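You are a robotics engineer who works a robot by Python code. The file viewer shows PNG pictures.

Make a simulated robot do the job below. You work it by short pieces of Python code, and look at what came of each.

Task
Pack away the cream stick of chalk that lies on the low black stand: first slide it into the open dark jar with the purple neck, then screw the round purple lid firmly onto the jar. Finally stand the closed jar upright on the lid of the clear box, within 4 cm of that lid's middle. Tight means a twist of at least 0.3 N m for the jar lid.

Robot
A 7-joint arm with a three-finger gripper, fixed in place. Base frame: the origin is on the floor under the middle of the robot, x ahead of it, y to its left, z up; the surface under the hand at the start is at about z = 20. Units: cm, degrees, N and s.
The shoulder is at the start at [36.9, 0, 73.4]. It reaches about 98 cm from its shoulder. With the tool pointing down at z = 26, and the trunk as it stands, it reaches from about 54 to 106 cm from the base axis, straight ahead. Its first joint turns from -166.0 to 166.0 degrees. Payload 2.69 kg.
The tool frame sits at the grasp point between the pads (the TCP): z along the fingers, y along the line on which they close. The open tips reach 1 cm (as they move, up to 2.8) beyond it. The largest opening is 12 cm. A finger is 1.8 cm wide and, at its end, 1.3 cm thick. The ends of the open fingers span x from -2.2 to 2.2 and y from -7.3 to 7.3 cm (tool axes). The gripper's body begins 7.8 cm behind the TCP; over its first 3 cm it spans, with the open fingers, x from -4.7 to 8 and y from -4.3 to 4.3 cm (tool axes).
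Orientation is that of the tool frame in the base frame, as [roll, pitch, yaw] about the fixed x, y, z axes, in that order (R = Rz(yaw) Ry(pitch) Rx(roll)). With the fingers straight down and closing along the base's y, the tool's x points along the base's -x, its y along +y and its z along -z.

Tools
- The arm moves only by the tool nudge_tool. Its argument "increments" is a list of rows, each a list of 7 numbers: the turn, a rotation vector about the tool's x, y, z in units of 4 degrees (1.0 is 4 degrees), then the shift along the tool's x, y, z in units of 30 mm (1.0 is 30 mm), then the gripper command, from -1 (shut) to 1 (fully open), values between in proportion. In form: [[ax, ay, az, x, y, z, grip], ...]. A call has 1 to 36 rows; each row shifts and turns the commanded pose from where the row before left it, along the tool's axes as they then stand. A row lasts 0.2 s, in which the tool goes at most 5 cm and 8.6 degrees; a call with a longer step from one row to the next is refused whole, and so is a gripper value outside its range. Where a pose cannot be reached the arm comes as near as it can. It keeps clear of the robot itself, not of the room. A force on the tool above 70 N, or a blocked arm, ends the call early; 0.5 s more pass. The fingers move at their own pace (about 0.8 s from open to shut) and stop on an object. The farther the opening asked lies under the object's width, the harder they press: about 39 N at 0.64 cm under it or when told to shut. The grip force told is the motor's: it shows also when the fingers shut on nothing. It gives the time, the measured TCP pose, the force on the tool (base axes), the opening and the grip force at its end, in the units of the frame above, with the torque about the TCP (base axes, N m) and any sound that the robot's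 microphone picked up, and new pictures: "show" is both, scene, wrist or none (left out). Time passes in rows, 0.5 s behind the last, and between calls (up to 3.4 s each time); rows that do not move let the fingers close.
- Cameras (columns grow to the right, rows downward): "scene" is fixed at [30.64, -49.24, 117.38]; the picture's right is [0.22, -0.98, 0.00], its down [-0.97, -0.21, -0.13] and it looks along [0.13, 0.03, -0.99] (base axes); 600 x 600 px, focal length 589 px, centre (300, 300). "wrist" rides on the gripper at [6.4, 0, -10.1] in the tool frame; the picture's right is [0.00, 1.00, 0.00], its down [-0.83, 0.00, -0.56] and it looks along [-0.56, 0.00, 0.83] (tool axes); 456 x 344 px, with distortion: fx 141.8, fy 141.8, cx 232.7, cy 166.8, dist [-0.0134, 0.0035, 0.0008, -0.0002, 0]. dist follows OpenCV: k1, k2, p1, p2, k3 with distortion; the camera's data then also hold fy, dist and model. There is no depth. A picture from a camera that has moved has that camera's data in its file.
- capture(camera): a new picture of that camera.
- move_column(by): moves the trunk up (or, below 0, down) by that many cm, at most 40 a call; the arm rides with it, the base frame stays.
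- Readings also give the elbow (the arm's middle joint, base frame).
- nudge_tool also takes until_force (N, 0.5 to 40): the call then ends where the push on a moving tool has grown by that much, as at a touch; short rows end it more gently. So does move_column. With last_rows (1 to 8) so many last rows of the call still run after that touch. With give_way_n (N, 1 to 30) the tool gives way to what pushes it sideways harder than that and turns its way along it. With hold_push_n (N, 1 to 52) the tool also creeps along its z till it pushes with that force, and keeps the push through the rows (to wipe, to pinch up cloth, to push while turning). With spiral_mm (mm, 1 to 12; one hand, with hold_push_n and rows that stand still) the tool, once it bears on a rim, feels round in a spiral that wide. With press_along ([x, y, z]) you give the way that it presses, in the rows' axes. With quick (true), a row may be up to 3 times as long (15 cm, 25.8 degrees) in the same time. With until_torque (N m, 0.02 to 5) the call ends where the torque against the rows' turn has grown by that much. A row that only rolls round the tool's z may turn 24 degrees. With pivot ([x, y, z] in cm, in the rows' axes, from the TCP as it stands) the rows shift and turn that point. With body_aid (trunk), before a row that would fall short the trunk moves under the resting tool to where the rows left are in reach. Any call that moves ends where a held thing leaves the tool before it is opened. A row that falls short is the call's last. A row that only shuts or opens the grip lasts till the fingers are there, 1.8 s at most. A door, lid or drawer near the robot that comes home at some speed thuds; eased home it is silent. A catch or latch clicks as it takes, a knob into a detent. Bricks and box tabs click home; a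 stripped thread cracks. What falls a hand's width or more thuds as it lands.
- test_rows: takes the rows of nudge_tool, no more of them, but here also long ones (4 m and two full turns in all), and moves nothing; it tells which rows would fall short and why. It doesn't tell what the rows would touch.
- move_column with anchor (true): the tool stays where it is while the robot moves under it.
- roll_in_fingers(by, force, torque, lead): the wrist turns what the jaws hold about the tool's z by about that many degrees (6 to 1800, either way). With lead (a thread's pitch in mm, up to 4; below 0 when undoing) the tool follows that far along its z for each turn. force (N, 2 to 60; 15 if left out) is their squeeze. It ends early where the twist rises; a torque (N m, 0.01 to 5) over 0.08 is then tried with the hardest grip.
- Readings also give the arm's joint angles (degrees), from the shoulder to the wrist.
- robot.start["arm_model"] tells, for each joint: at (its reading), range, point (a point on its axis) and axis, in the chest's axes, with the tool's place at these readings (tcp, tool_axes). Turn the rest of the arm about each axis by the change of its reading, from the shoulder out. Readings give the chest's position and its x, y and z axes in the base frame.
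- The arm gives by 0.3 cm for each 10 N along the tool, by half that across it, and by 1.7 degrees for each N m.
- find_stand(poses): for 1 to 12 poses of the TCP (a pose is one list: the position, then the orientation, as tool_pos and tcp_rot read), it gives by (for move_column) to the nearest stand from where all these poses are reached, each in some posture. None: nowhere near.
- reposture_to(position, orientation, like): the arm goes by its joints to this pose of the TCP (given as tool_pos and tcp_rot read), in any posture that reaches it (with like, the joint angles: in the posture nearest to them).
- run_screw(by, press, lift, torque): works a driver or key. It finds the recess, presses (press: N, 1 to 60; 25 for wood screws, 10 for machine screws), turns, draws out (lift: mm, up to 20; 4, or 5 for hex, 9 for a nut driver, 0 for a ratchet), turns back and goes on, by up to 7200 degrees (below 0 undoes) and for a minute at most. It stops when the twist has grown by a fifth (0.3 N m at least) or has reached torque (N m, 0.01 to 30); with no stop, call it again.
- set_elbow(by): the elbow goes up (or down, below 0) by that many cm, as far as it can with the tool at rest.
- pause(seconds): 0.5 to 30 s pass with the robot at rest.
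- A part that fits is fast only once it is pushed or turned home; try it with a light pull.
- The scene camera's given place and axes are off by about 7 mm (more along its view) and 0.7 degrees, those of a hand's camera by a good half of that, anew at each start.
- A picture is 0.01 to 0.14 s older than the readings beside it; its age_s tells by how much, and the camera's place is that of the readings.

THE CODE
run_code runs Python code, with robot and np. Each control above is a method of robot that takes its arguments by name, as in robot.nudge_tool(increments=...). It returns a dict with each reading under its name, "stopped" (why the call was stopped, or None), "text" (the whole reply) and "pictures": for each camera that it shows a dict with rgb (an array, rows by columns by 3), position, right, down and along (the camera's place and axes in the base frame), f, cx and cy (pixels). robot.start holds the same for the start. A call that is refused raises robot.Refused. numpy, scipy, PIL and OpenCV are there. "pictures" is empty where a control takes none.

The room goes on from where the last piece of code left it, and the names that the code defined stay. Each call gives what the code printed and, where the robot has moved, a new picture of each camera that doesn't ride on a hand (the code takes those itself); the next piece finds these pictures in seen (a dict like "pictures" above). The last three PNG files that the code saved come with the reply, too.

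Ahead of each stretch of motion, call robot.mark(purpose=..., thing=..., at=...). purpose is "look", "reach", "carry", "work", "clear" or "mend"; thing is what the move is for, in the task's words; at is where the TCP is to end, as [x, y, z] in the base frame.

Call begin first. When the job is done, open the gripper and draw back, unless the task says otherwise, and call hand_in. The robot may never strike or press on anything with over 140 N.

Request:
begin()

```text
The code runs in /workdir/runs/start0.
time_s: 0.0
tool_pos: [44.82, -37.97, 50.06]
tcp_rot: [-180.0, -0.1, 180.0]
wrist_force: [-0.4, 0.9, -0.1]
wrist_torque: [0.02, 0.01, -0.01]
opening: 11.99
gripper_force: 0.1
joint angles: [80.1, 30.6, 2.1, 129.5, -3.1, 19.9, -75.4]
elbow: [41.08, -22.99, 105.09]
trunk travel left (down, up): [-3.0, 55.6]
chest position: [37.02, -0.05, 73.22]
chest axes: [[1.0, 0.0, -0.001], [0.0, 1.0, 0.0006], [0.001, -0.0006, 1.0]]
at 0 s; pictures: scene
```

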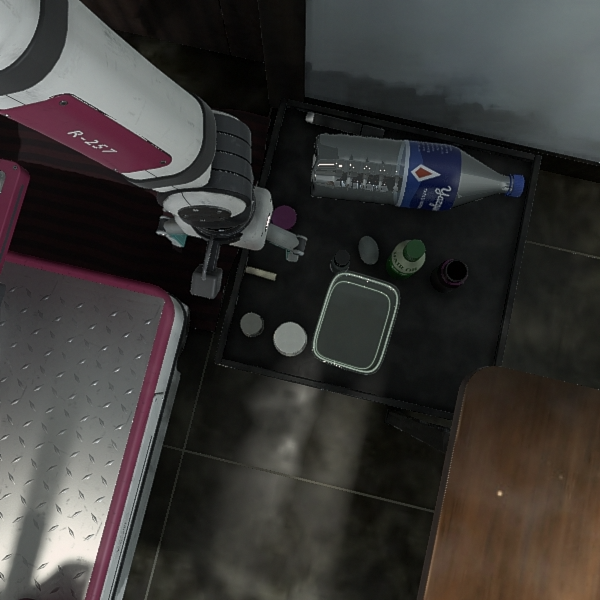

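```python
from PIL import Image
import cv2
print({k:v for k,v in robot.start.items() if k not in('pictures','text')})
s=robot.capture(camera='scene'); w=robot.capture(camera='wrist')
print(s['text']); print(w['text'])
S=s['pictures']['scene']; W=w['pictures']['wrist']
print({k:v for k,v in S.items() if k!='rgb'});print({k:v for k,v in W.items() if k!='rgb'})
def gam(a,g=0.55): return (255*(a/255.)**g).astype(np.uint8)
def crop(P,box,k,name,g=0.55):
    im=Image.fromarray(gam(P['rgb'],g)).crop(box); im=im.resize((im.width*k,im.height*k),Image.BICUBIC); im.save(name)
crop(S,(210,180,500,400),4,'a.png')
crop(W,(0,0,456,344),3,'b.png')
```

```text
{'stopped': None, 'time_s': 0.0, 'tool_pos': [44.82, -37.97, 50.06], 'tcp_rot': [-180.0, -0.1, 180.0], 'wrist_force': [-0.4, 0.9, -0.1], 'wrist_torque': [0.02, 0.01, -0.01], 'opening': 11.99, 'gripper_force': 0.1, 'joint angles': [80.1, 30.6, 2.1, 129.5, -3.1, 19.9, -75.4], 'elbow': [41.08, -22.99, 105.09], 'trunk travel left (down, up)': [-3.0, 55.6], 'chest position': [37.02, -0.05, 73.22], 'chest axes': [[1.0, 0.0, -0.001], [0.0, 1.0, 0.0006], [0.001, -0.0006, 1.0]], 'arm_model': {'at': [80.12, 30.6, 2.07, 129.54, -3.1, 19.9, -75.42], 'range': [[-164.0, 164.0], [-84.0, 118.0], [-147.0, 147.0], [2.0, 147.0], [-164.0, 164.0], [-115.0, 115.0], [-172.0, 172.0]], 'point': [[-0.06, 0.04, -15.62], [-0.08, 0.05, 0.16], [0.94, -5.85, 10.3], [4.02, -22.84, 31.98], [5.69, -30.07, 22.83], [7.74, -37.87, 0.6], [7.75, -37.88, -6.4]], 'axis': [[0.001, -0.0006, -1.0], [0.9852, 0.1716, 0.0009], [0.0864, -0.501, 0.8611], [0.9792, 0.2021, 0.0193], [0.0866, -0.33, -0.94], [0.9678, 0.2517, 0.0008], [0.001, -0.0006, -1.0]], 'slides': [False, False, False, False, False, False, False], 'tcp': [7.76, -37.89, -22.94], 'tool_axes': [[-1.0, 0.0, -0.001],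 [0.0, 1.0, -0.0006], [0.001, -0.0006, -1.0]]}}
taken
taken
{'position': array([ 30.64, -49.24, 117.38]), 'right': array([ 0.2164, -0.9763,  0.    ]), 'down': array([-0.968 , -0.2146, -0.1304]), 'along': array([ 0.1273,  0.0282, -0.9915]), 'f': 589.3, 'cx': 300.0, 'cy': 300.0, 'age_s': 0.094}
{'position': array([ 38.41, -37.82,  60.29]), 'right': array([-3.6e-03,  1.0e+00,  9.0e-04]), 'down': array([0.832 , 0.0025, 0.5547]), 'along': array([ 0.5547,  0.0028, -0.8321]), 'f': 141.8, 'cx': 232.7, 'cy': 166.8, 'fy': 141.8, 'dist': array([-0.0134,  0.0035,  0.0008, -0.0002,  0.    ]), 'model': 'radial', 'age_s': 0.037}
at 0 s; pictures: a.png, b.png
```

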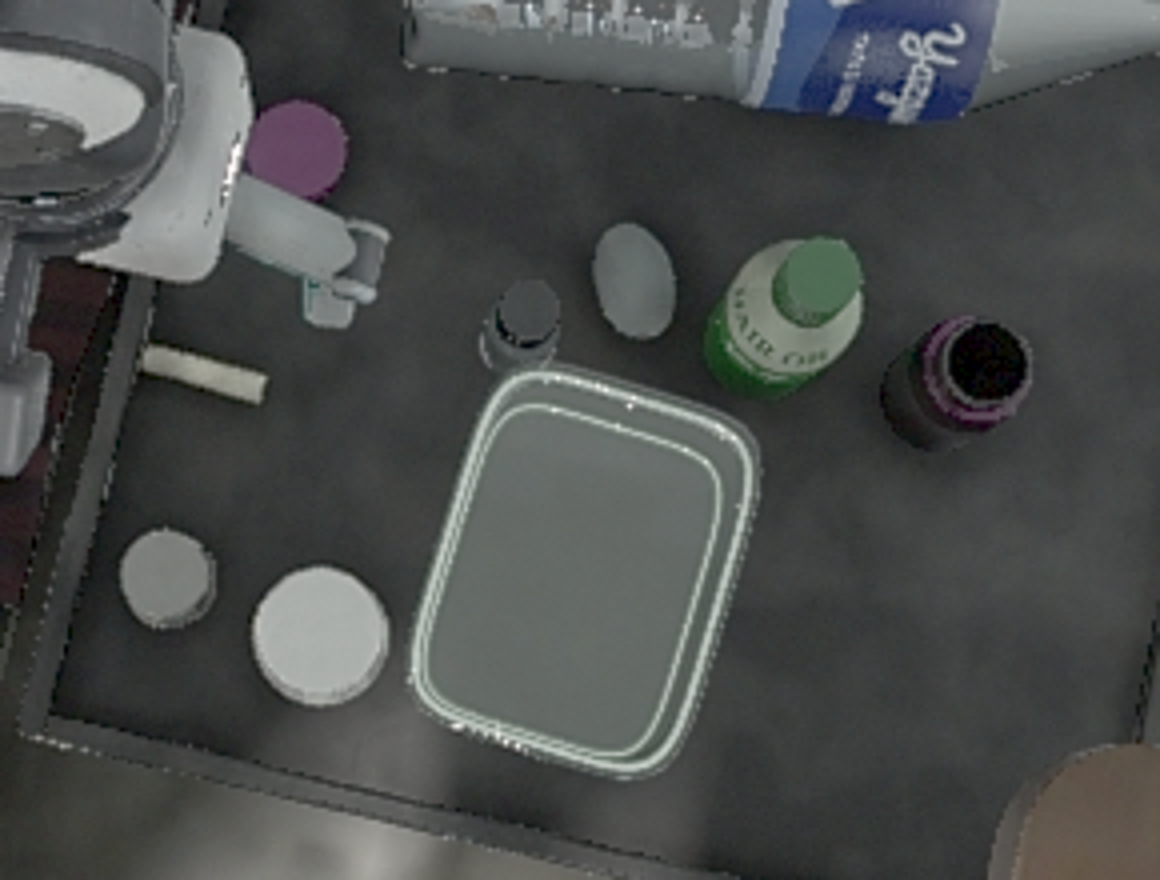

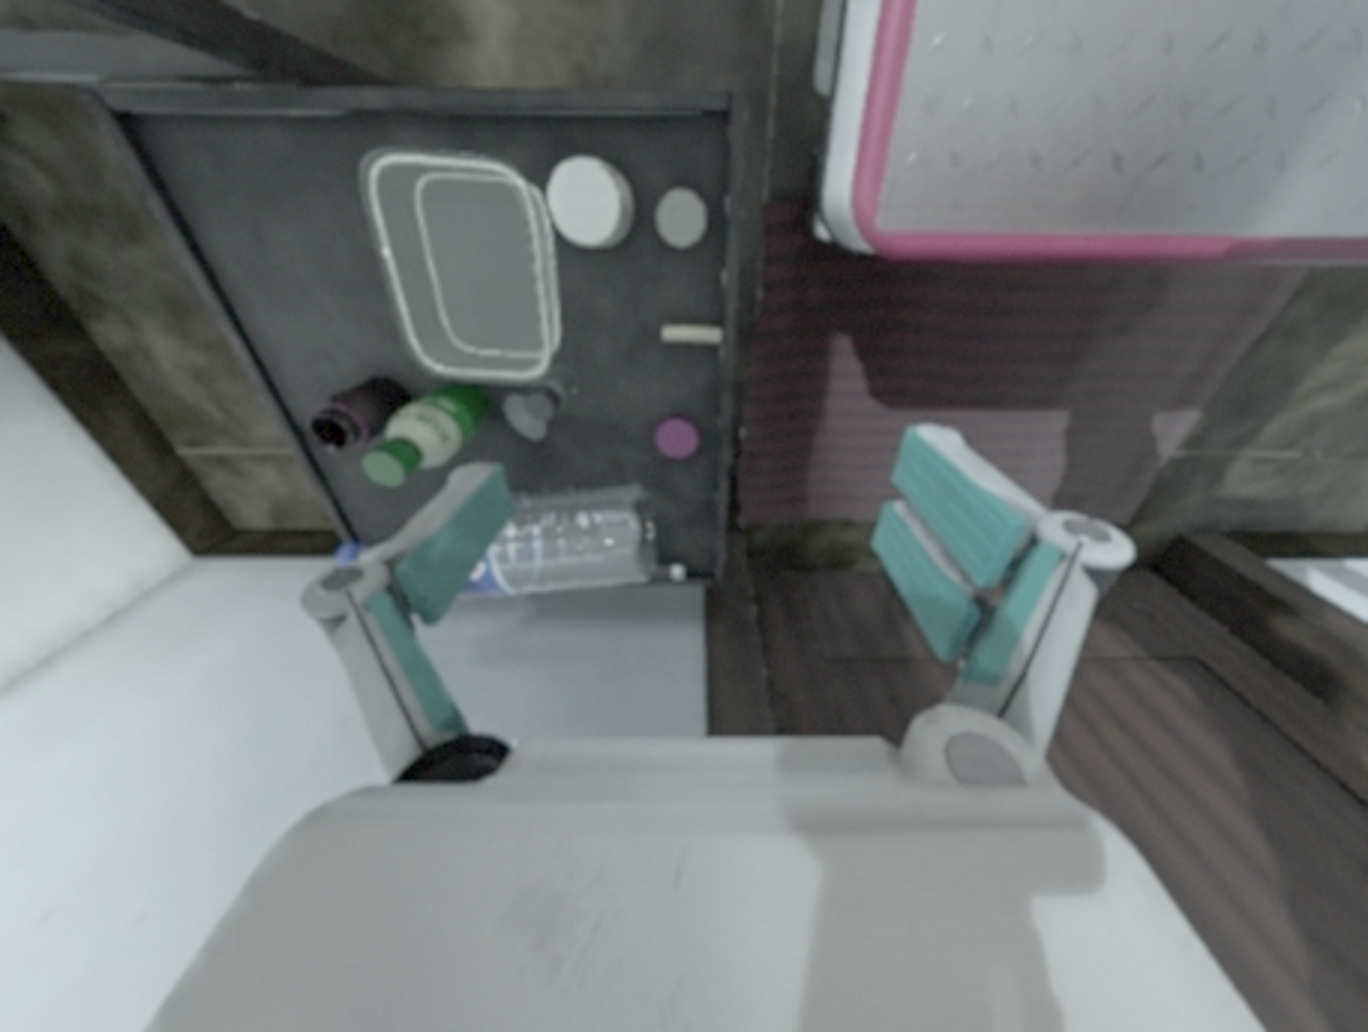

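```python
def avg(cam,n=8):
    Ps=[robot.capture(camera=cam)['pictures'][cam] for _ in range(n)]
    P=dict(Ps[-1]); P['rgb']=np.mean([p['rgb'].astype(float) for p in Ps],0); return P
S0=avg('scene',10); W0=avg('wrist',10)
print(np.abs(S0['rgb']-S['rgb']).mean(), np.abs(W0['rgb']-W['rgb']).mean())
def ray(P,u,v):
    if 'dist' in P:
        K=np.array([[P['f'],0,P['cx']],[0,P['fy'],P['cy']],[0,0,1.]])
        x,y=cv2.undistortPoints(np.array([[[u,v]]],float),K,np.array(P['dist'])).ravel()
    else: x,y=(u-P['cx'])/P['f'],(v-P['cy'])/P['f']
    d=x*np.array(P['right'])+y*np.array(P['down'])+np.array(P['along']); return np.array(P['position']),d/np.linalg.norm(d)
def onz(P,u,v,z):
    o,d=ray(P,u,v); return o+d*(z-o[2])/d[2]
def proj(P,X):
    X=np.atleast_2d(X)-P['position']; c=np.stack([X@P['right'],X@P['down'],X@P['along']],1)
    if 'dist' in P:
        K=np.array([[P['f'],0,P['cx']],[0,P['fy'],P['cy']],[0,0,1.]])
        return cv2.projectPoints(c,np.zeros(3),np.zeros(3),K,np.array(P['dist']))[0].reshape(-1,2)
    return c[:,:2]/c[:,2:]*P['f']+[P['cx'],P['cy']]
def tri(*obs):
    A=np.zeros((3,3));b=np.zeros(3);rs=[ray(*o) for o in obs]
    for o,d in rs:
        M=np.eye(3)-np.outer(d,d);A+=M;b+=M@o
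    X=np.linalg.solve(A,b); return X,[np.linalg.norm(np.cross(X-o,d)) for o,d in rs]
from PIL import ImageDraw
def zoom(P,box,k,name=None,g=0.55,pts=None,step=10,lo=0,hi=255):
    a=np.clip((P['rgb'].astype(float)-lo)/(hi-lo),0,1)
    im=Image.fromarray((255*a**g).astype(np.uint8)).crop(box); im=im.resize((im.width*k,im.height*k),Image.BICUBIC)
    d=ImageDraw.Draw(im)
    for u in range(-(-box[0]//step)*step,box[2],step):
        x=(u-box[0]+.5)*k; d.line([x,0,x,8],fill='yellow'); d.text((x+2,8),str(u),fill='yellow')
    for v in range(-(-box[1]//step)*step,box[3],step):
        y=(v-box[1]+.5)*k; d.line([0,y,8,y],fill='yellow'); d.text((10,y-5),str(v),fill='yellow')
    if pts is not None:
        for u,v in pts:
            x=(u-box[0]+.5)*k;y=(v-box[1]+.5)*k; d.ellipse([x-1.5,y-1.5,x+1.5,y+1.5],fill='red')
    if name: im.save(name)
    return im
zoom(S0,(220,190,320,300),10,'a.png')
zoom(S0,(380,225,480,305),12,'b.png',g=.45)
zoom(W0,(95,95,255,170),9,'c.png')
```

```text
0.6398633333333333 0.9587217802257582
at 0 s; pictures: a.png, b.png, c.png
```

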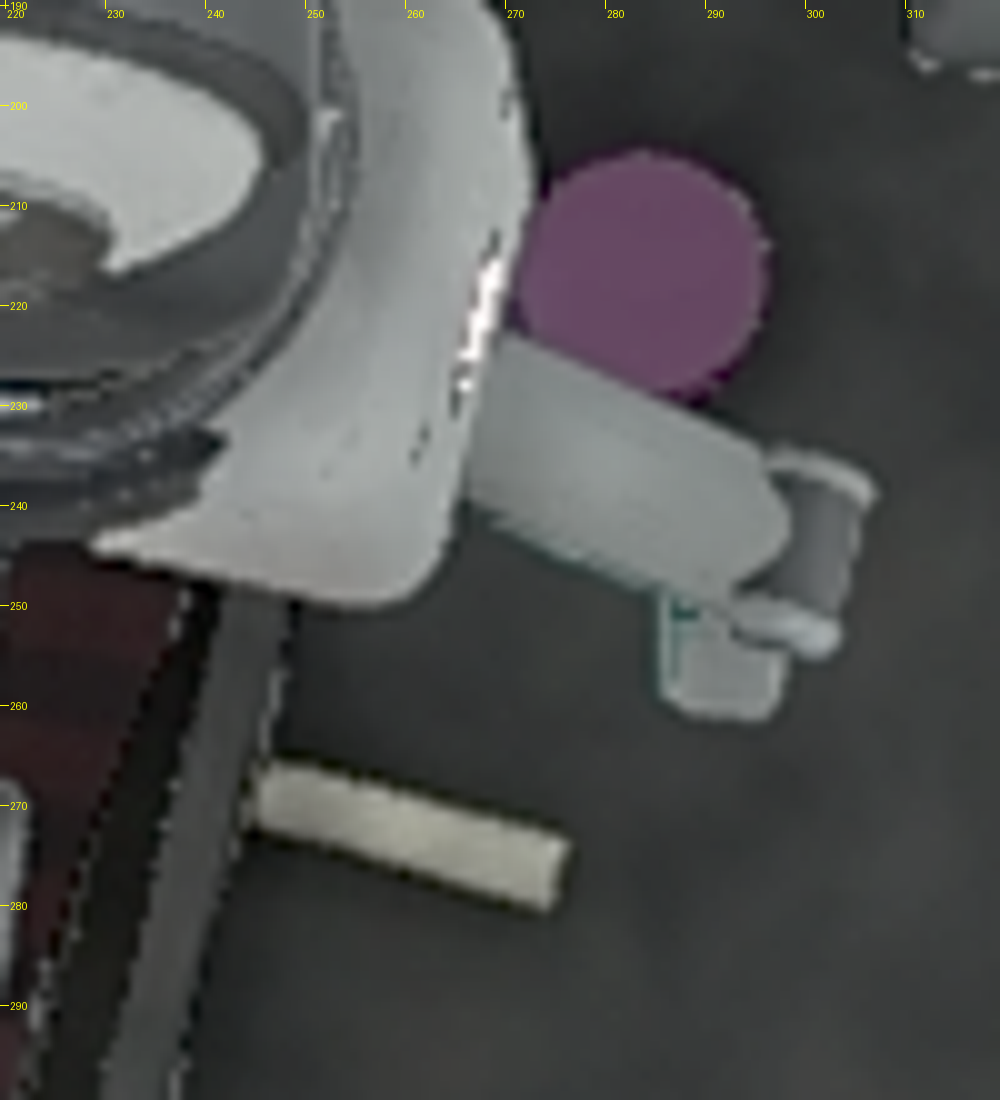

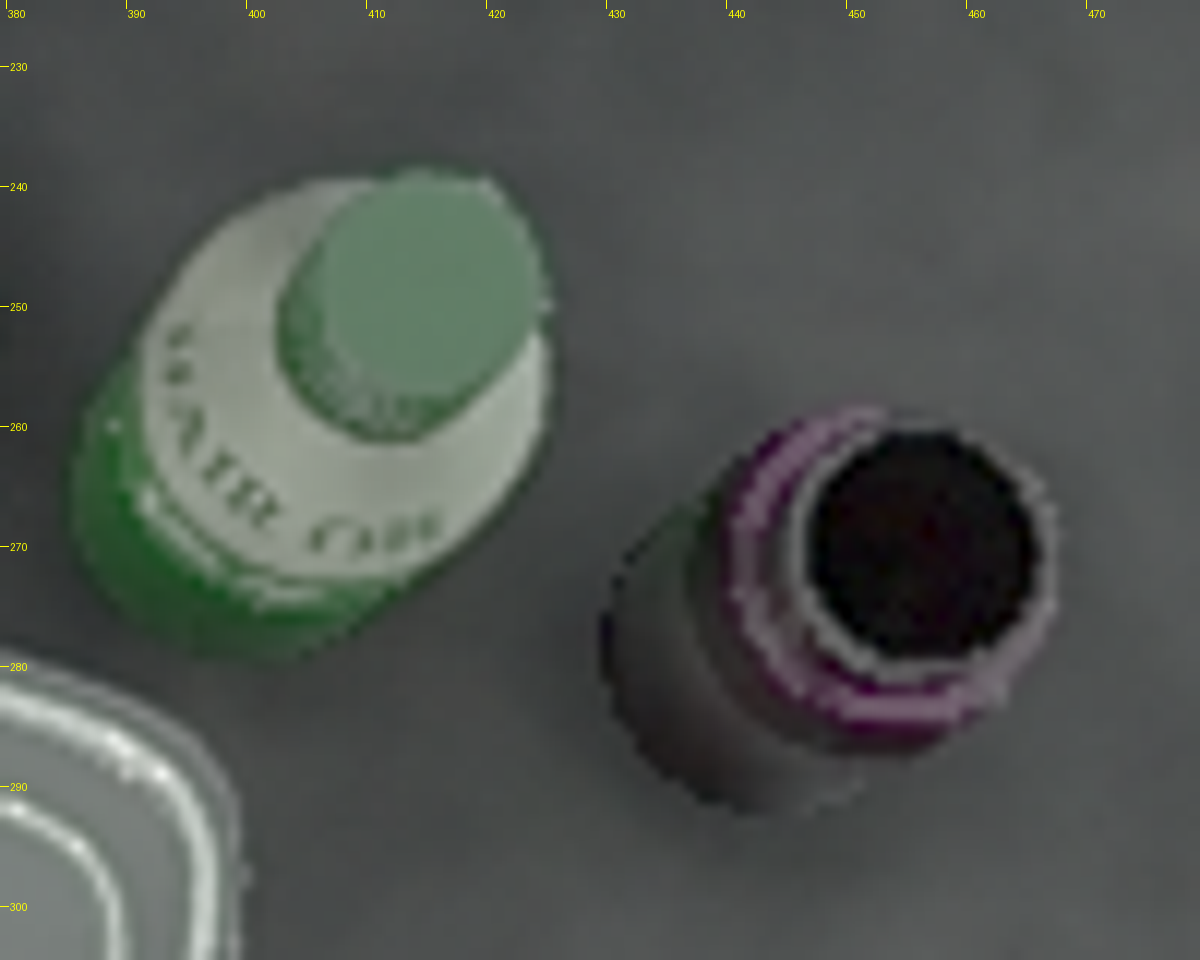

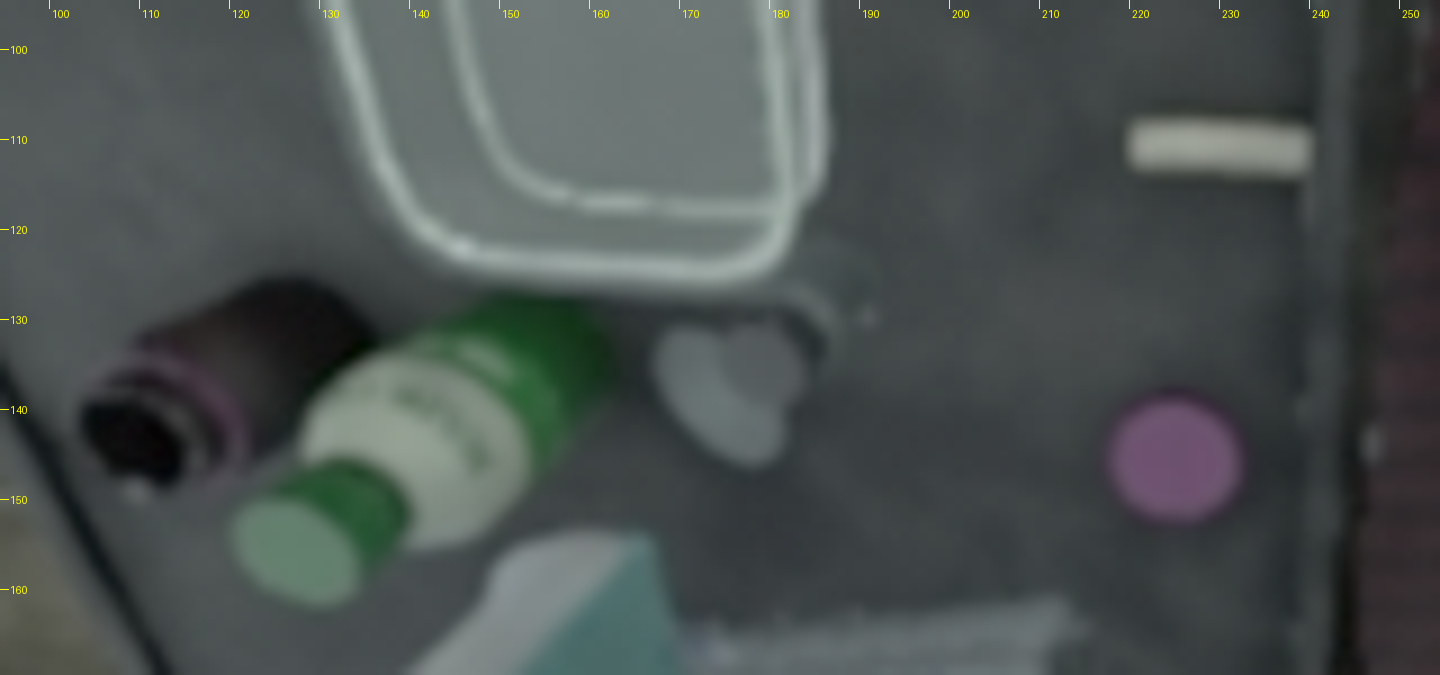

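```python
np.set_printoptions(precision=2,suppress=True)
pairs={'chalk_end':((275.3,277),(220,110.5)),'chalk_rimend':((245,269),(240,111.5)),'lid':((284,216.8),(225.2,145.5)),'mouth':((456.5,269.8),(109.3,143.3)),'oilcap':((415.2,248.2),(127.5,155.7)),
'white':((210+320/4-.5,180+630/4-.5),(586/3-.5,202/3-.5)),'grey':((210+166/4-.5,180+577/4-.5),(681/3-.5,217/3-.5)),'small':((210+529/4-.5,180+310/4-.5),(179.3,135))}
for k,(a,b) in pairs.items():
    print(k,*tri((S0,*a),(W0,*b)), onz(S0,*a,20.5), onz(W0,*b,20.5))
zoom(S0,(210,250,410,400),6,'a.png')
zoom(W0,(110,20,270,135),8,'b.png')
zoom(S0,(0,0,600,600),2,'c.png',step=50)
```

```text
chalk_end [ 46.61 -41.38  19.42] [np.float64(0.49547426905073744), np.float64(0.49547426905074454)] [ 45.96 -41.63  20.5 ] [ 46.86 -41.14  20.5 ]
chalk_rimend [ 46.58 -36.12  20.82] [np.float64(0.5329709953876667), np.float64(0.532970995387668)] [ 46.19 -36.39  20.5 ] [ 47.1  -35.79  20.5 ]
lid [ 56.53 -40.4   20.97] [np.float64(0.5160951082524124), np.float64(0.5160951082523957)] [ 56.34 -40.78  20.5 ] [ 57.09 -40.01  20.5 ]
mouth [ 52.75 -69.26  27.11] [np.float64(0.636167960261037), np.float64(0.6361679602610321)] [ 53.7  -70.89  20.5 ] [ 56.38 -75.42  20.5 ]
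oilcap [ 53.27 -61.44  32.63] [np.float64(0.6405254117804454), np.float64(0.6405254117804448)] [ 55.82 -63.45  20.5 ] [ 60.72 -71.58  20.5 ]
white [ 36.97 -46.26  21.15] [np.float64(0.3179069344053088), np.float64(0.3179069344053044)] [ 36.71 -46.13  20.5 ] [ 37.25 -46.51  20.5 ]
grey [ 37.95 -39.23  17.01] [np.float64(0.26671778448648176), np.float64(0.2667177844864563)] [ 37.47 -39.45  20.5 ] [ 38.2  -39.23  20.5 ]
small [ 50.97 -51.35  26.27] [np.float64(0.5757100504386092), np.float64(0.575710050438615)] [ 51.68 -51.74  20.5 ] [ 53.74 -53.42  20.5 ]
at 0 s; pictures: a.png, b.png, c.png
```

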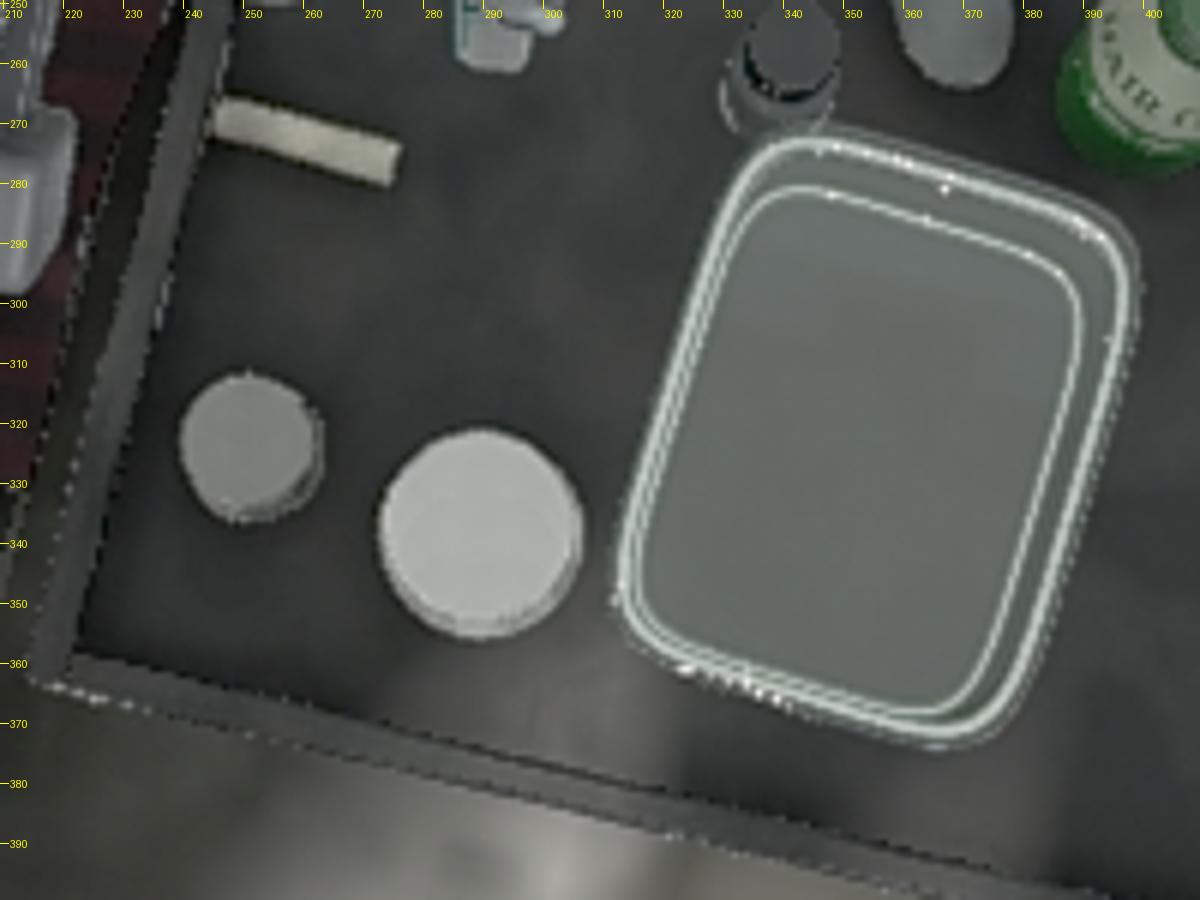

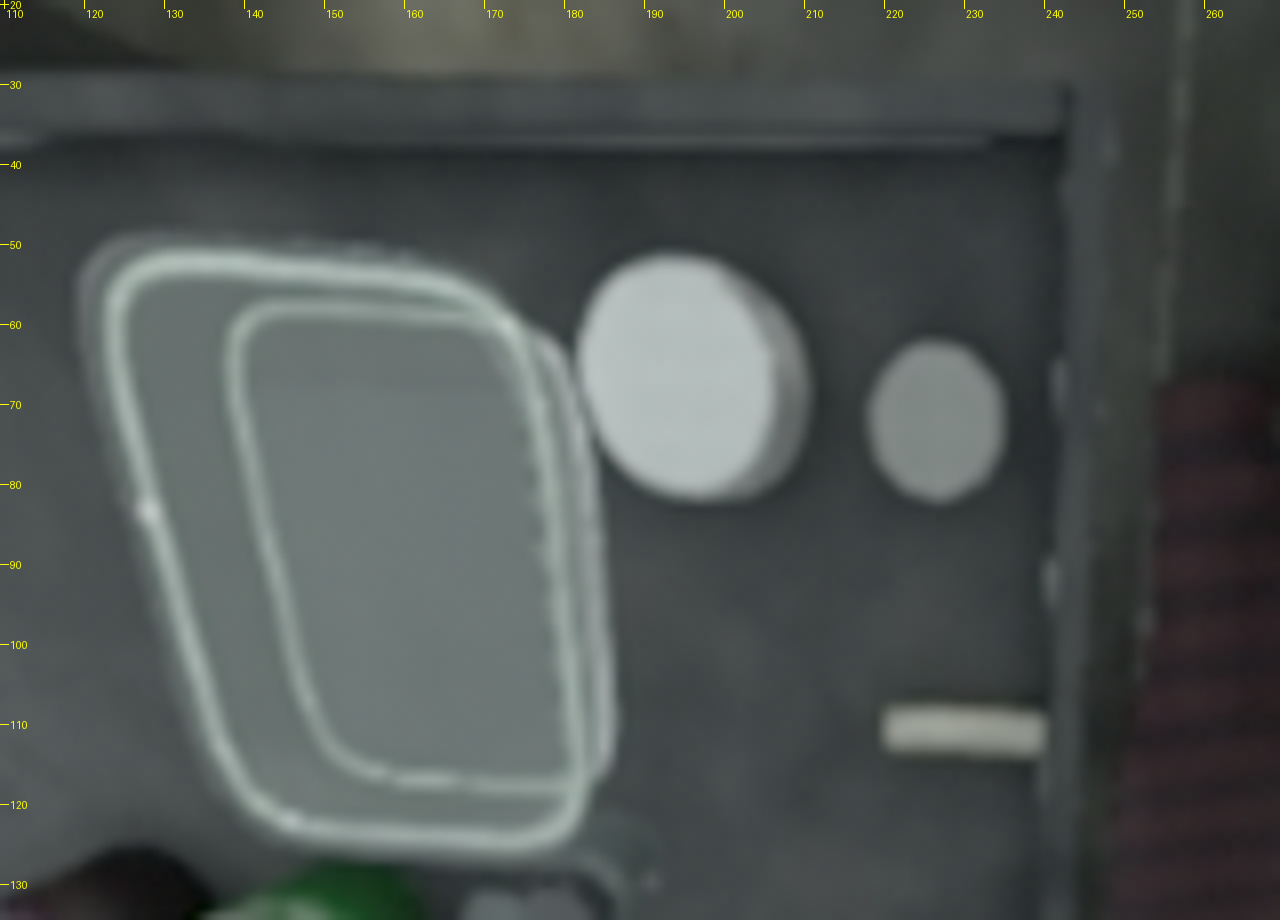

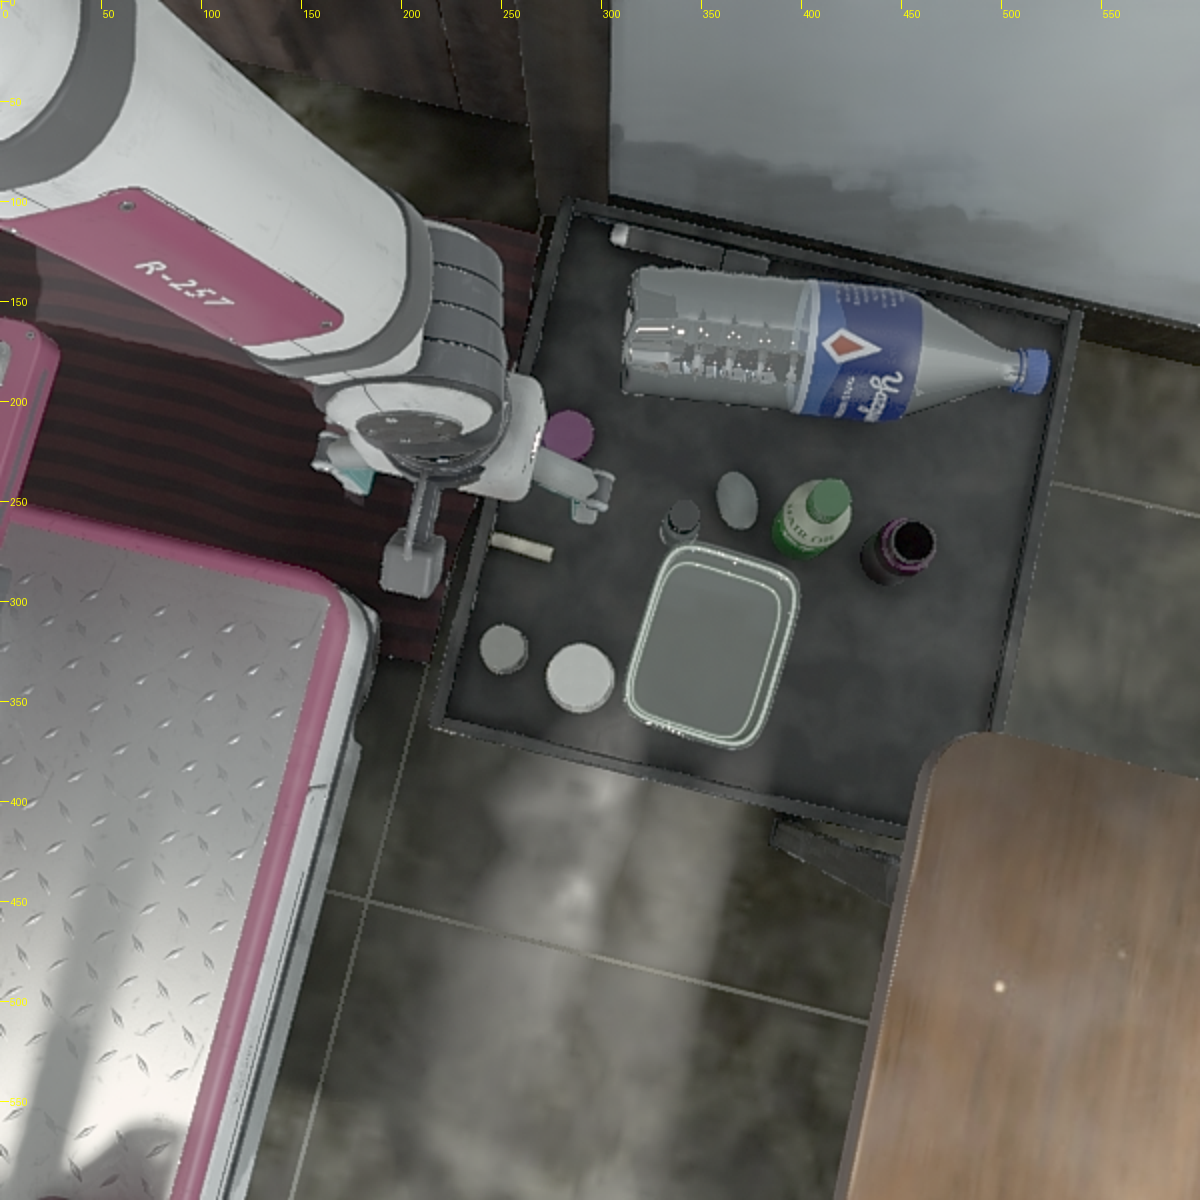

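```python
from scipy.spatial.transform import Rotation as Rot, Slerp
def Rm(rpy): return Rot.from_euler('xyz',rpy,degrees=True).as_matrix()
def rpy(R): return Rot.from_matrix(R).as_euler('xyz',degrees=True)
def rot(ax,deg): ax=np.array(ax,float); return Rot.from_rotvec(ax/np.linalg.norm(ax)*np.radians(deg)).as_matrix()
def Rdown(az):  # tool x azimuth
    x=np.array([np.cos(np.radians(az)),np.sin(np.radians(az)),0]);z=np.array([0,0,-1.]);return np.stack([x,np.cross(z,x),z],1)
last=robot.start
def cur(): return np.array(last['tool_pos']),Rm(last['tcp_rot'])
def g(op): return float(np.clip(op/6-1,-1,1))
def to_rows(p,R,poses):
    rows=[]
    for q,Q,op in poses:
        rows.append([*map(float,np.degrees(Rot.from_matrix(R.T@Q).as_rotvec())/4),*map(float,R.T@(np.array(q)-p)/3),g(op)]); p,R=np.array(q),Q
    return rows
p,R=cur()
for az,sg in((90,1),(-90,-1)):
  for yaw in (40,55):
    Rg=rot([1,0,0],8)@Rdown(az)
    Rj=rot([0,0,1],yaw)@rot([1,0,0],-62)@Rdown(az)
    print(az,yaw,Rg[:,2],Rj[:,2],Rj[:,0])
    rows=to_rows(p,R,[([46.6,-40.5,30],Rg,4),([46.6,-40.5,23],Rg,4),([46.6,-42,40],Rg,4),([51,-68,40],Rj,4),([51,-68,31],Rj,4)])
    print(robot.test_rows(increments=rows)['text'])
print('box top',tri((S0,354.5,323),(W0,156,91)))
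print('box c',tri((S0,394,289.5),(W0,141.5,119.5)),tri((S0,336,275.5),(W0,180,122.5)),tri((S0,315.5,355),(W0,171,59)),tri((S0,374,369.5),(W0,126,54)))
print('rim',tri((S0,214,363),(W0,248,29)))
print('base',tri((S0,170,297),(W0,288,81)))
print('table',[onz(S0,470,370,z) for z in (40,55,75)])
```

```text
90 40 [ 0.    0.14 -0.99] [ 0.57 -0.68 -0.47] [-0.3   0.36 -0.88]
every row is in reach
90 55 [ 0.    0.14 -0.99] [ 0.72 -0.51 -0.47] [-0.38  0.27 -0.88]
every row is in reach
-90 40 [ 0.    0.14 -0.99] [ 0.57 -0.68 -0.47] [ 0.3  -0.36  0.88]
every row is in reach
-90 55 [ 0.    0.14 -0.99] [ 0.72 -0.51 -0.47] [ 0.38 -0.27  0.88]
every row is in reach
box top (array([ 41.56, -55.98,  22.39]), [np.float64(0.47546257059988994), np.float64(0.47546257059986735)])
box c (array([ 47.93, -60.87,  23.93]), [np.float64(0.3714118843064524), np.float64(0.3714118843064581)]) (array([ 48.29, -51.18,  24.45]), [np.float64(0.6343531241943284), np.float64(0.6343531241943243)]) (array([ 35.29, -51.1 ,  21.58]), [np.float64(0.6079718183205192), np.float64(0.6079718183205256)]) (array([ 34.73, -60.69,  21.67]), [np.float64(0.268866807381678), np.float64(0.26886680738168484)])
rim (array([ 29.85, -34.28,  15.63]), [np.float64(0.01291303955922759), np.float64(0.01291303955923849)])
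base (array([ 39.28, -25.62,  23.07]), [np.float64(0.6694106842422326), np.float64(0.6694106842422192)])
table [array([ 36.38, -70.67,  40.  ]), array([ 35.27, -66.52,  55.  ]), array([ 33.79, -60.98,  75.  ])]
at 0 s; pictures: scene
```

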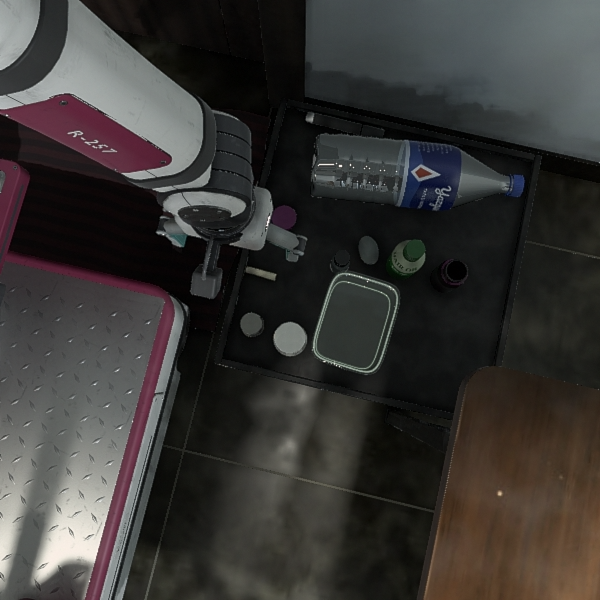

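```python
op_cmd=12.0
def show(r):
    print({k:r[k] for k in r if k in('stopped','time_s','tool_pos','tcp_rot','wrist_force','wrist_torque','opening','gripper_force','joint angles','elbow','sound')})
def path(wps,vmax=3.5,wmax=7.5,start=None,smooth=True):
    """wps: list of (pos,R,opening); returns eased poses, corners rounded"""
    p,R=start or cur()
    P=[p]+[np.array(w[0],float) for w in wps];Rs=[R]+[w[1] for w in wps];O=[op_cmd]+[w[2] for w in wps]
    T=[0]
    for i in range(len(wps)):
        a=np.degrees(Rot.from_matrix(Rs[i].T@Rs[i+1]).magnitude())
        T.append(T[-1]+max(np.linalg.norm(P[i+1]-P[i])/vmax,a/wmax,1e-3))
    n=int(np.ceil(T[-1]+1.0))
    w=np.ones(n)
    if n>2: w[0]=w[-1]=.5
    ts=np.cumsum(w)/w.sum()*T[-1]; ts[-1]=T[-1]
    sl=Slerp(T,Rot.from_matrix(Rs));P=np.array(P);out=[]
    for t in ts:
        h=min(1.0,t,T[-1]-t) if smooth else 0
        tt=np.clip(np.linspace(t-h,t+h,5),0,T[-1])
        out.append((np.array([np.interp(tt,T,P[:,k]).mean() for k in range(3)]),sl(tt).mean().as_matrix(),float(np.interp(t,T,O))))
    return out
def go(wps,vmax=3.5,wmax=7.5,test=False,**kw):
    global last,op_cmd
    rows=to_rows(*cur(),path(wps,vmax,wmax))
    if test: print(len(rows),robot.test_rows(increments=rows)['text']); return
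    last=robot.nudge_tool(increments=rows,**kw); op_cmd=wps[-1][2]; print(last['text']); return last
robot.mark(purpose='reach',thing='cream stick of chalk',at=[46.6,-40.2,23.0])
go([([46.6,-40.2,36],Rdown(90),4.5)])
W1=avg('wrist'); S1=avg('scene')
zoom(W1,(0,0,456,344),3,'a.png',step=20)
```

```text
time_s: 3.3
tool_pos: [46.58, -40.24, 36.13]
tcp_rot: [179.7, -0.2, 90.0]
wrist_force: [0.5, -0.5, 1.1]
wrist_torque: [0.01, -0.04, 0.01]
opening: 4.46
gripper_force: 0.1
joint angles: [71.8, 53.2, -5.8, 120.6, 37.2, 8.0, -22.1]
elbow: [46.96, -32.31, 93.94]
joints allow a turn about the tool's z of: [230.0, -250.0]
trunk travel left (down, up): [-3.0, 55.6]
chest position: [37.02, -0.06, 73.22]
chest axes: [[1.0, 0.0001, -0.0011], [-0.0001, 1.0, 0.0008], [0.0011, -0.0008, 1.0]]
at 3 s; pictures: scene, a.png
```

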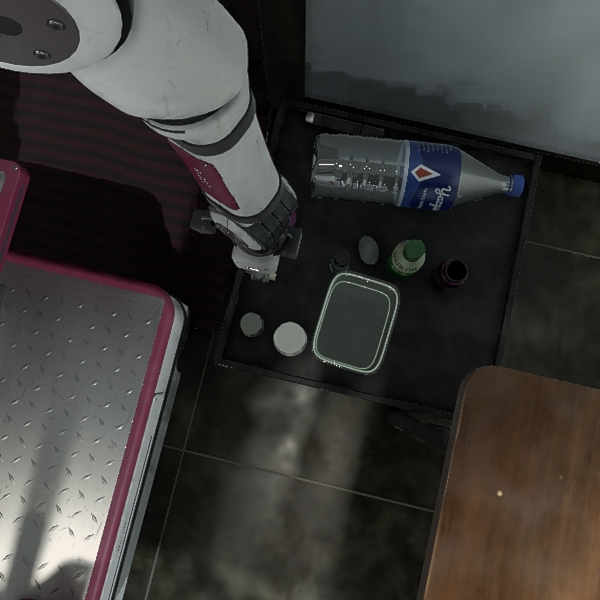

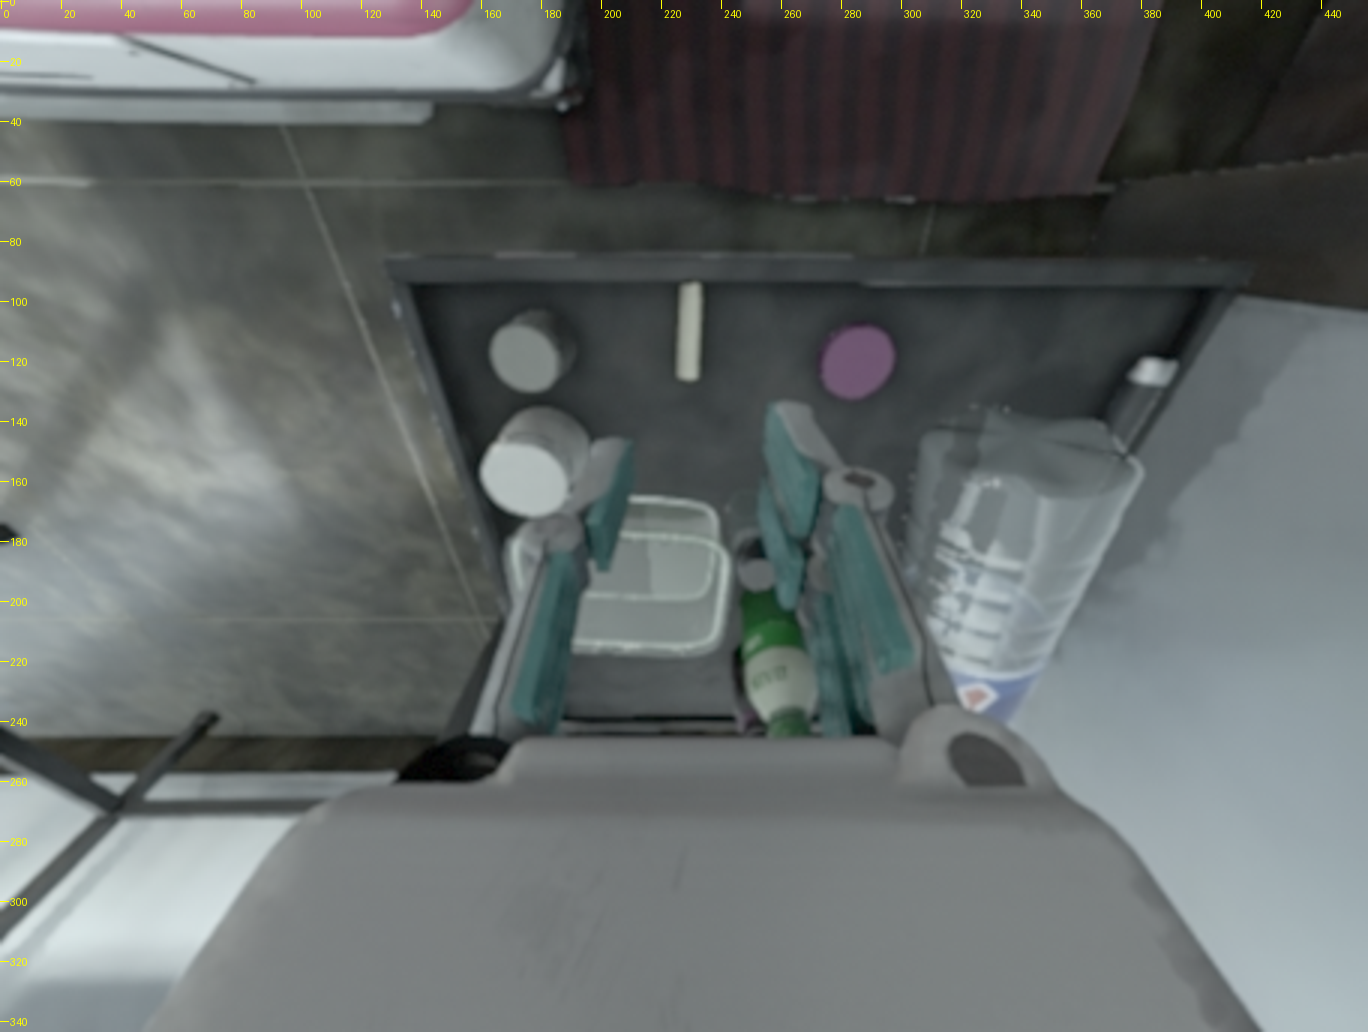

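```python
L1=last
print({k:v for k,v in W1.items() if k!='rgb'})
zoom(W1,(195,75,315,165),10,'a.png')
zoom(W1,(120,75,280,225),7,'b.png')
```

```text
{'position': array([ 46.52, -33.72,  46.16]), 'right': array([1., 0., 0.]), 'down': array([ 0.  , -0.83,  0.55]), 'along': array([ 0.01, -0.55, -0.83]), 'f': 141.8, 'cx': 232.7, 'cy': 166.8, 'fy': 141.8, 'dist': array([-0.01,  0.  ,  0.  , -0.  ,  0.  ]), 'model': 'radial', 'age_s': 0.023}
at 3 s; pictures: a.png, b.png
```

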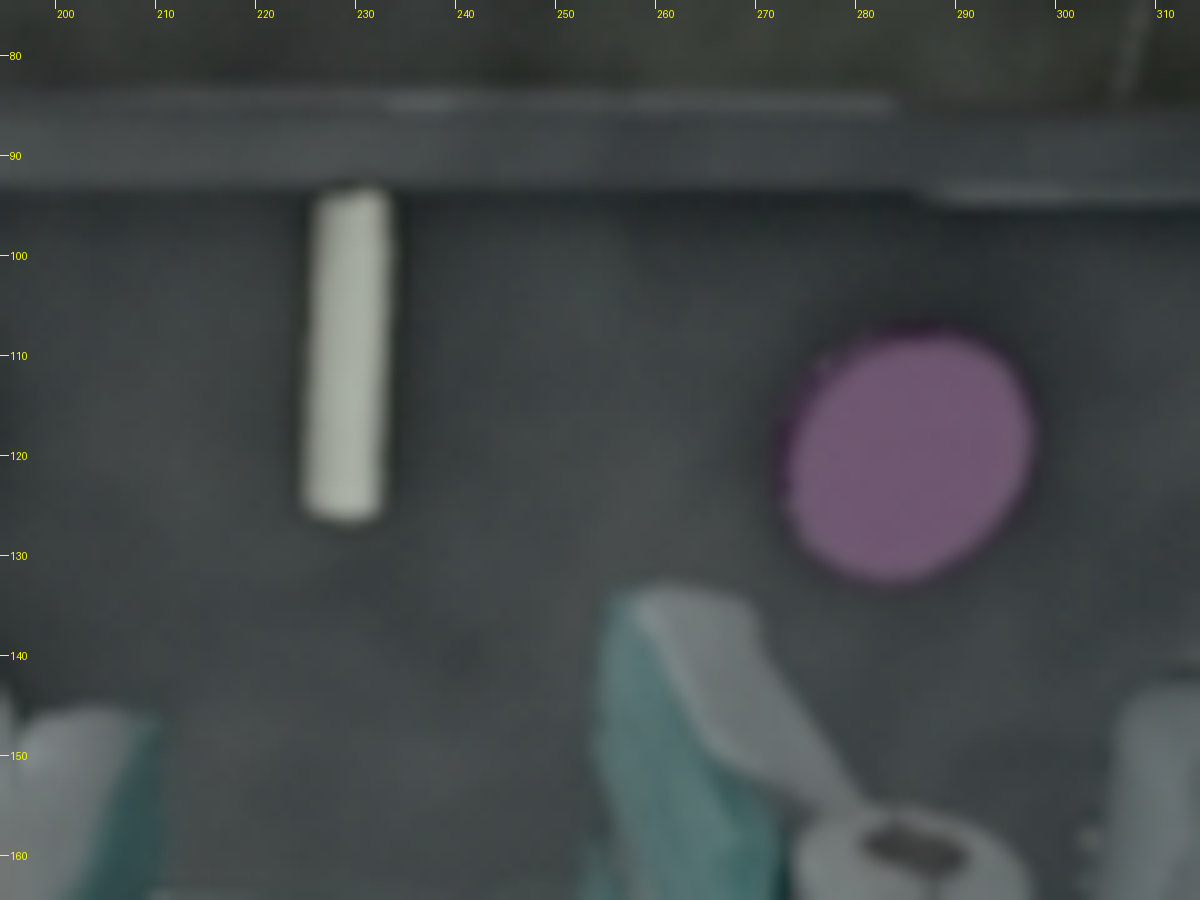

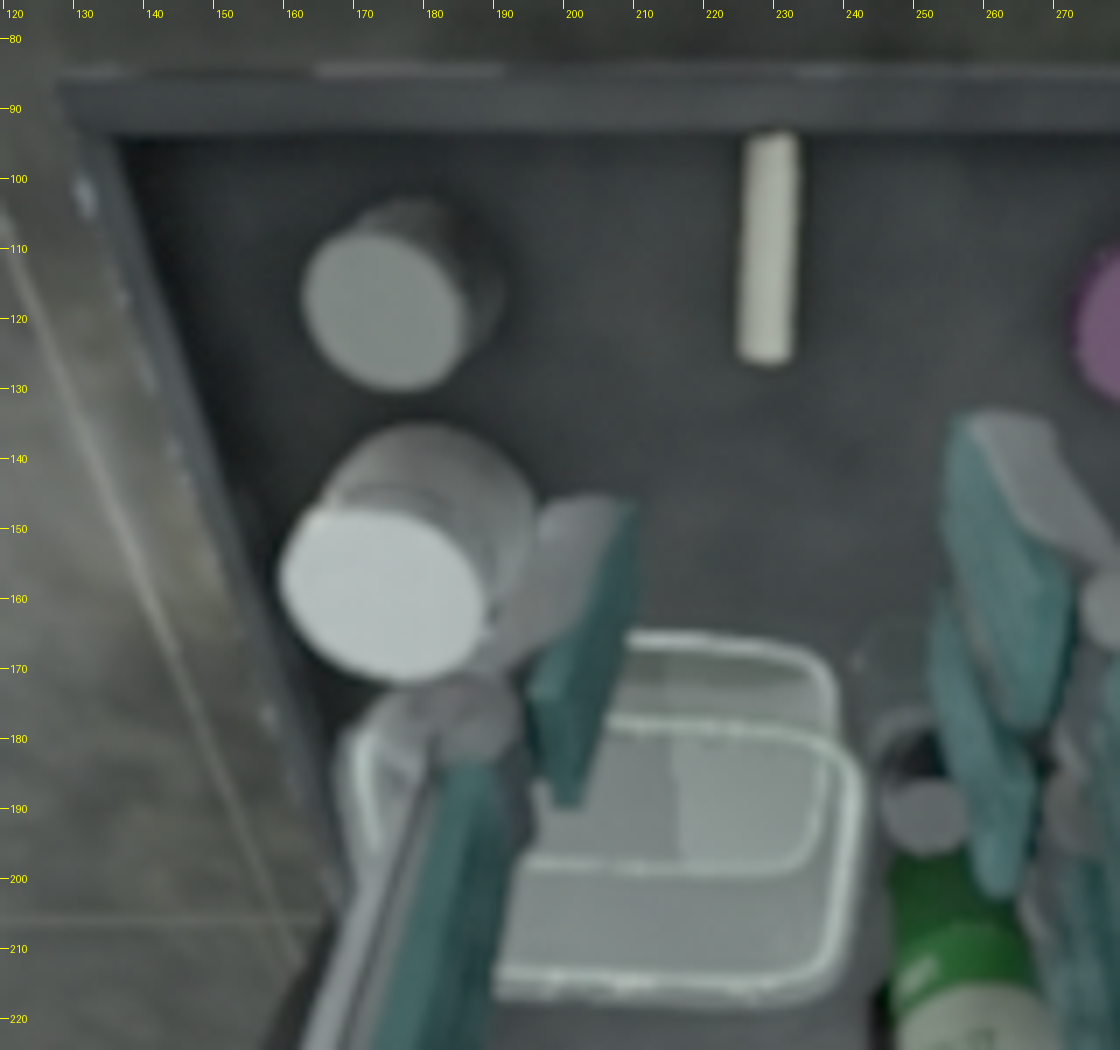

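```python
from scipy.optimize import least_squares
def corr(P,c):
    Q=dict(P);A=np.stack([P['right'],P['down'],P['along']],1)
    Q['position']=P['position']+A@c[:3];B=A@Rot.from_rotvec(np.radians(c[3:6])).as_matrix()
    Q['right'],Q['down'],Q['along']=B.T;return Q
V={'S0':S0,'W0':W0,'W1':W1}
OB={'lid':{'S0':(283.8,216.8),'W0':(225.2,145.6),'W1':(285.5,120.3)},
'grey':{'S0':(250.6,323),'W0':(226.5,72),'W1':(174.3,119.2)},
'white':{'S0':(289,337.3),'W0':(194,66.5),'W1':(174.2,159.6)},
'small':{'S0':(341.5,257),'W0':(179.3,135),'W1':(252,191)},
'chalk':{'S0':(275.3,277),'W0':(219.7,110.5),'W1':(228.7,125.8)},
'mouth':{'S0':(456.5,269.8),'W0':(109.3,143.3)},
'oil':{'S0':(415.2,248.2),'W0':(127.5,155.7)},
'rimc':{'S0':(221.5,357.8),'W0':(242.5,37),'W1':(136,94)},
}
extra=[]
def ba(verbose=True):
    global cs,cw,PT
    ks=list(OB);x0=np.concatenate([np.zeros(12)]+[tri(*[(V[v],*uv) for v,uv in OB[k].items()])[0] for k in ks])
    def res(x):
        r=[*(x[:3]/[.5,.5,.8]),*(x[3:6]/.5),*(x[6:9]/.3),*(x[9:12]/.35)]
        C={v:corr(P,x[:6] if v[0]=='S' else x[6:12]) for v,P in V.items()}
        for i,k in enumerate(ks):
            for v,uv in OB[k].items(): r+=list((proj(C[v],x[12+3*i:15+3*i])[0]-uv)/.45)
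        for f in extra: r+=list(f(x[:6],x[6:12],{k:x[12+3*i:15+3*i] for i,k in enumerate(ks)}))
        return np.array(r)
    s=least_squares(res,x0,loss='soft_l1',f_scale=2);x=s.x;sd=np.sqrt(np.diag(np.linalg.inv(s.jac.T@s.jac)))
    cs,cw=x[:6],x[6:12];PT={k:x[12+3*i:15+3*i] for i,k in enumerate(ks)}
    print('cs',cs,sd[:6],'\ncw',cw,sd[6:12],'cost',s.cost,'max',np.abs(s.fun).max())
    for i,k in enumerate(ks): print(k,PT[k],sd[12+3*i:15+3*i])
ba()
for z in (19.5,20,20.5):
    print(z,onz(corr(W1,cw),228.7,125.8,z),onz(corr(W1,cw),229.8,93.5,z),onz(corr(W0,cw),240.2,111.5,z),onz(corr(S0,cs),245,269,z))
# fingers in tool frame
def toolcam(P,L):
    R=Rm(L['tcp_rot']);Q=dict(P);Q['position']=R.T@(P['position']-L['tool_pos'])
    for k in('right','down','along'):Q[k]=R.T@P[k]
    return Q
print({k:v for k,v in toolcam(W1,L1).items() if k!='rgb'});print({k:v for k,v in toolcam(W0,robot.start).items() if k!='rgb'})
```

```text
cs [-0.31 -0.05  0.47  0.04 -0.15 -0.47] [0.44 0.41 0.67 0.25 0.27 0.34] 
cw [ 0.08 -0.54 -0.41  0.42 -0.08  0.18] [0.16 0.29 0.34 0.34 0.27 0.3 ] cost 6.860913621416097 max 1.7881268654065618
lid [ 56.34 -40.03  20.02] [0.19 0.1  0.72]
grey [ 37.32 -39.08  22.96] [0.12 0.09 0.56]
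white [ 36.38 -45.68  24.55] [0.12 0.11 0.54]
small [ 50.24 -50.87  27.  ] [0.12 0.15 0.54]
chalk [ 45.97 -41.05  20.11] [0.08 0.09 0.66]
mouth [ 52.11 -68.53  27.67] [0.21 0.35 0.68]
oil [ 52.66 -60.9   32.95] [0.19 0.26 0.61]
rimc [ 31.   -35.61  20.5 ] [0.17 0.11 0.56]
19.5 [ 45.96 -41.22  19.5 ] [ 46.23 -35.73  19.5 ] [ 46.34 -35.61  19.5 ] [ 46.24 -35.7   19.5 ]
20 [ 45.98 -41.07  20.  ] [ 46.24 -35.68  20.  ] [ 46.24 -35.64  20.  ] [ 46.16 -35.77  20.  ]
20.5 [ 45.99 -40.92  20.5 ] [ 46.24 -35.63  20.5 ] [ 46.13 -35.67  20.5 ] [ 46.08 -35.83  20.5 ]
{'position': array([  6.55,  -0.01, -10.01]), 'right': array([0., 1., 0.]), 'down': array([-0.83,  0.  , -0.56]), 'along': array([-0.56,  0.  ,  0.83]), 'f': 141.8, 'cx': 232.7, 'cy': 166.8, 'fy': 141.8, 'dist': array([-0.01,  0.  ,  0.  , -0.  ,  0.  ]), 'model': 'radial', 'age_s': 0.023}
{'position': array([  6.43,   0.15, -10.22]), 'right': array([ 0.,  1., -0.]), 'down': array([-0.83,  0.  , -0.56]), 'along': array([-0.56,  0.  ,  0.83]), 'f': 141.8, 'cx': 232.7, 'cy': 166.8, 'fy': 141.8, 'dist': array([-0.01,  0.  ,  0.  , -0.  ,  0.  ]), 'model': 'radial', 'age_s': 0.037}
at 3 s; pictures: none, as the robot has not moved
```

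```python
a=zoom(S0,(230,252,280,290),14,hi=200);b=zoom(W0,(210,92,260,130),14,hi=200);c=zoom(W1,(205,75,255,113),14,hi=200);d=zoom(S1,(270,90,320,128),14,hi=120)
im=Image.new('RGB',(1400,1064));im.paste(a,(0,0));im.paste(b,(700,0));im.paste(c,(0,532));im.paste(d,(700,532));im.save('a.png')
zoom(S1,(420,115,560,260),8,'b.png',hi=90)
zoom(W0,(10,10,150,200),6,'c.png',hi=90)
```

```text
at 3 s; pictures: a.png, b.png, c.png
```

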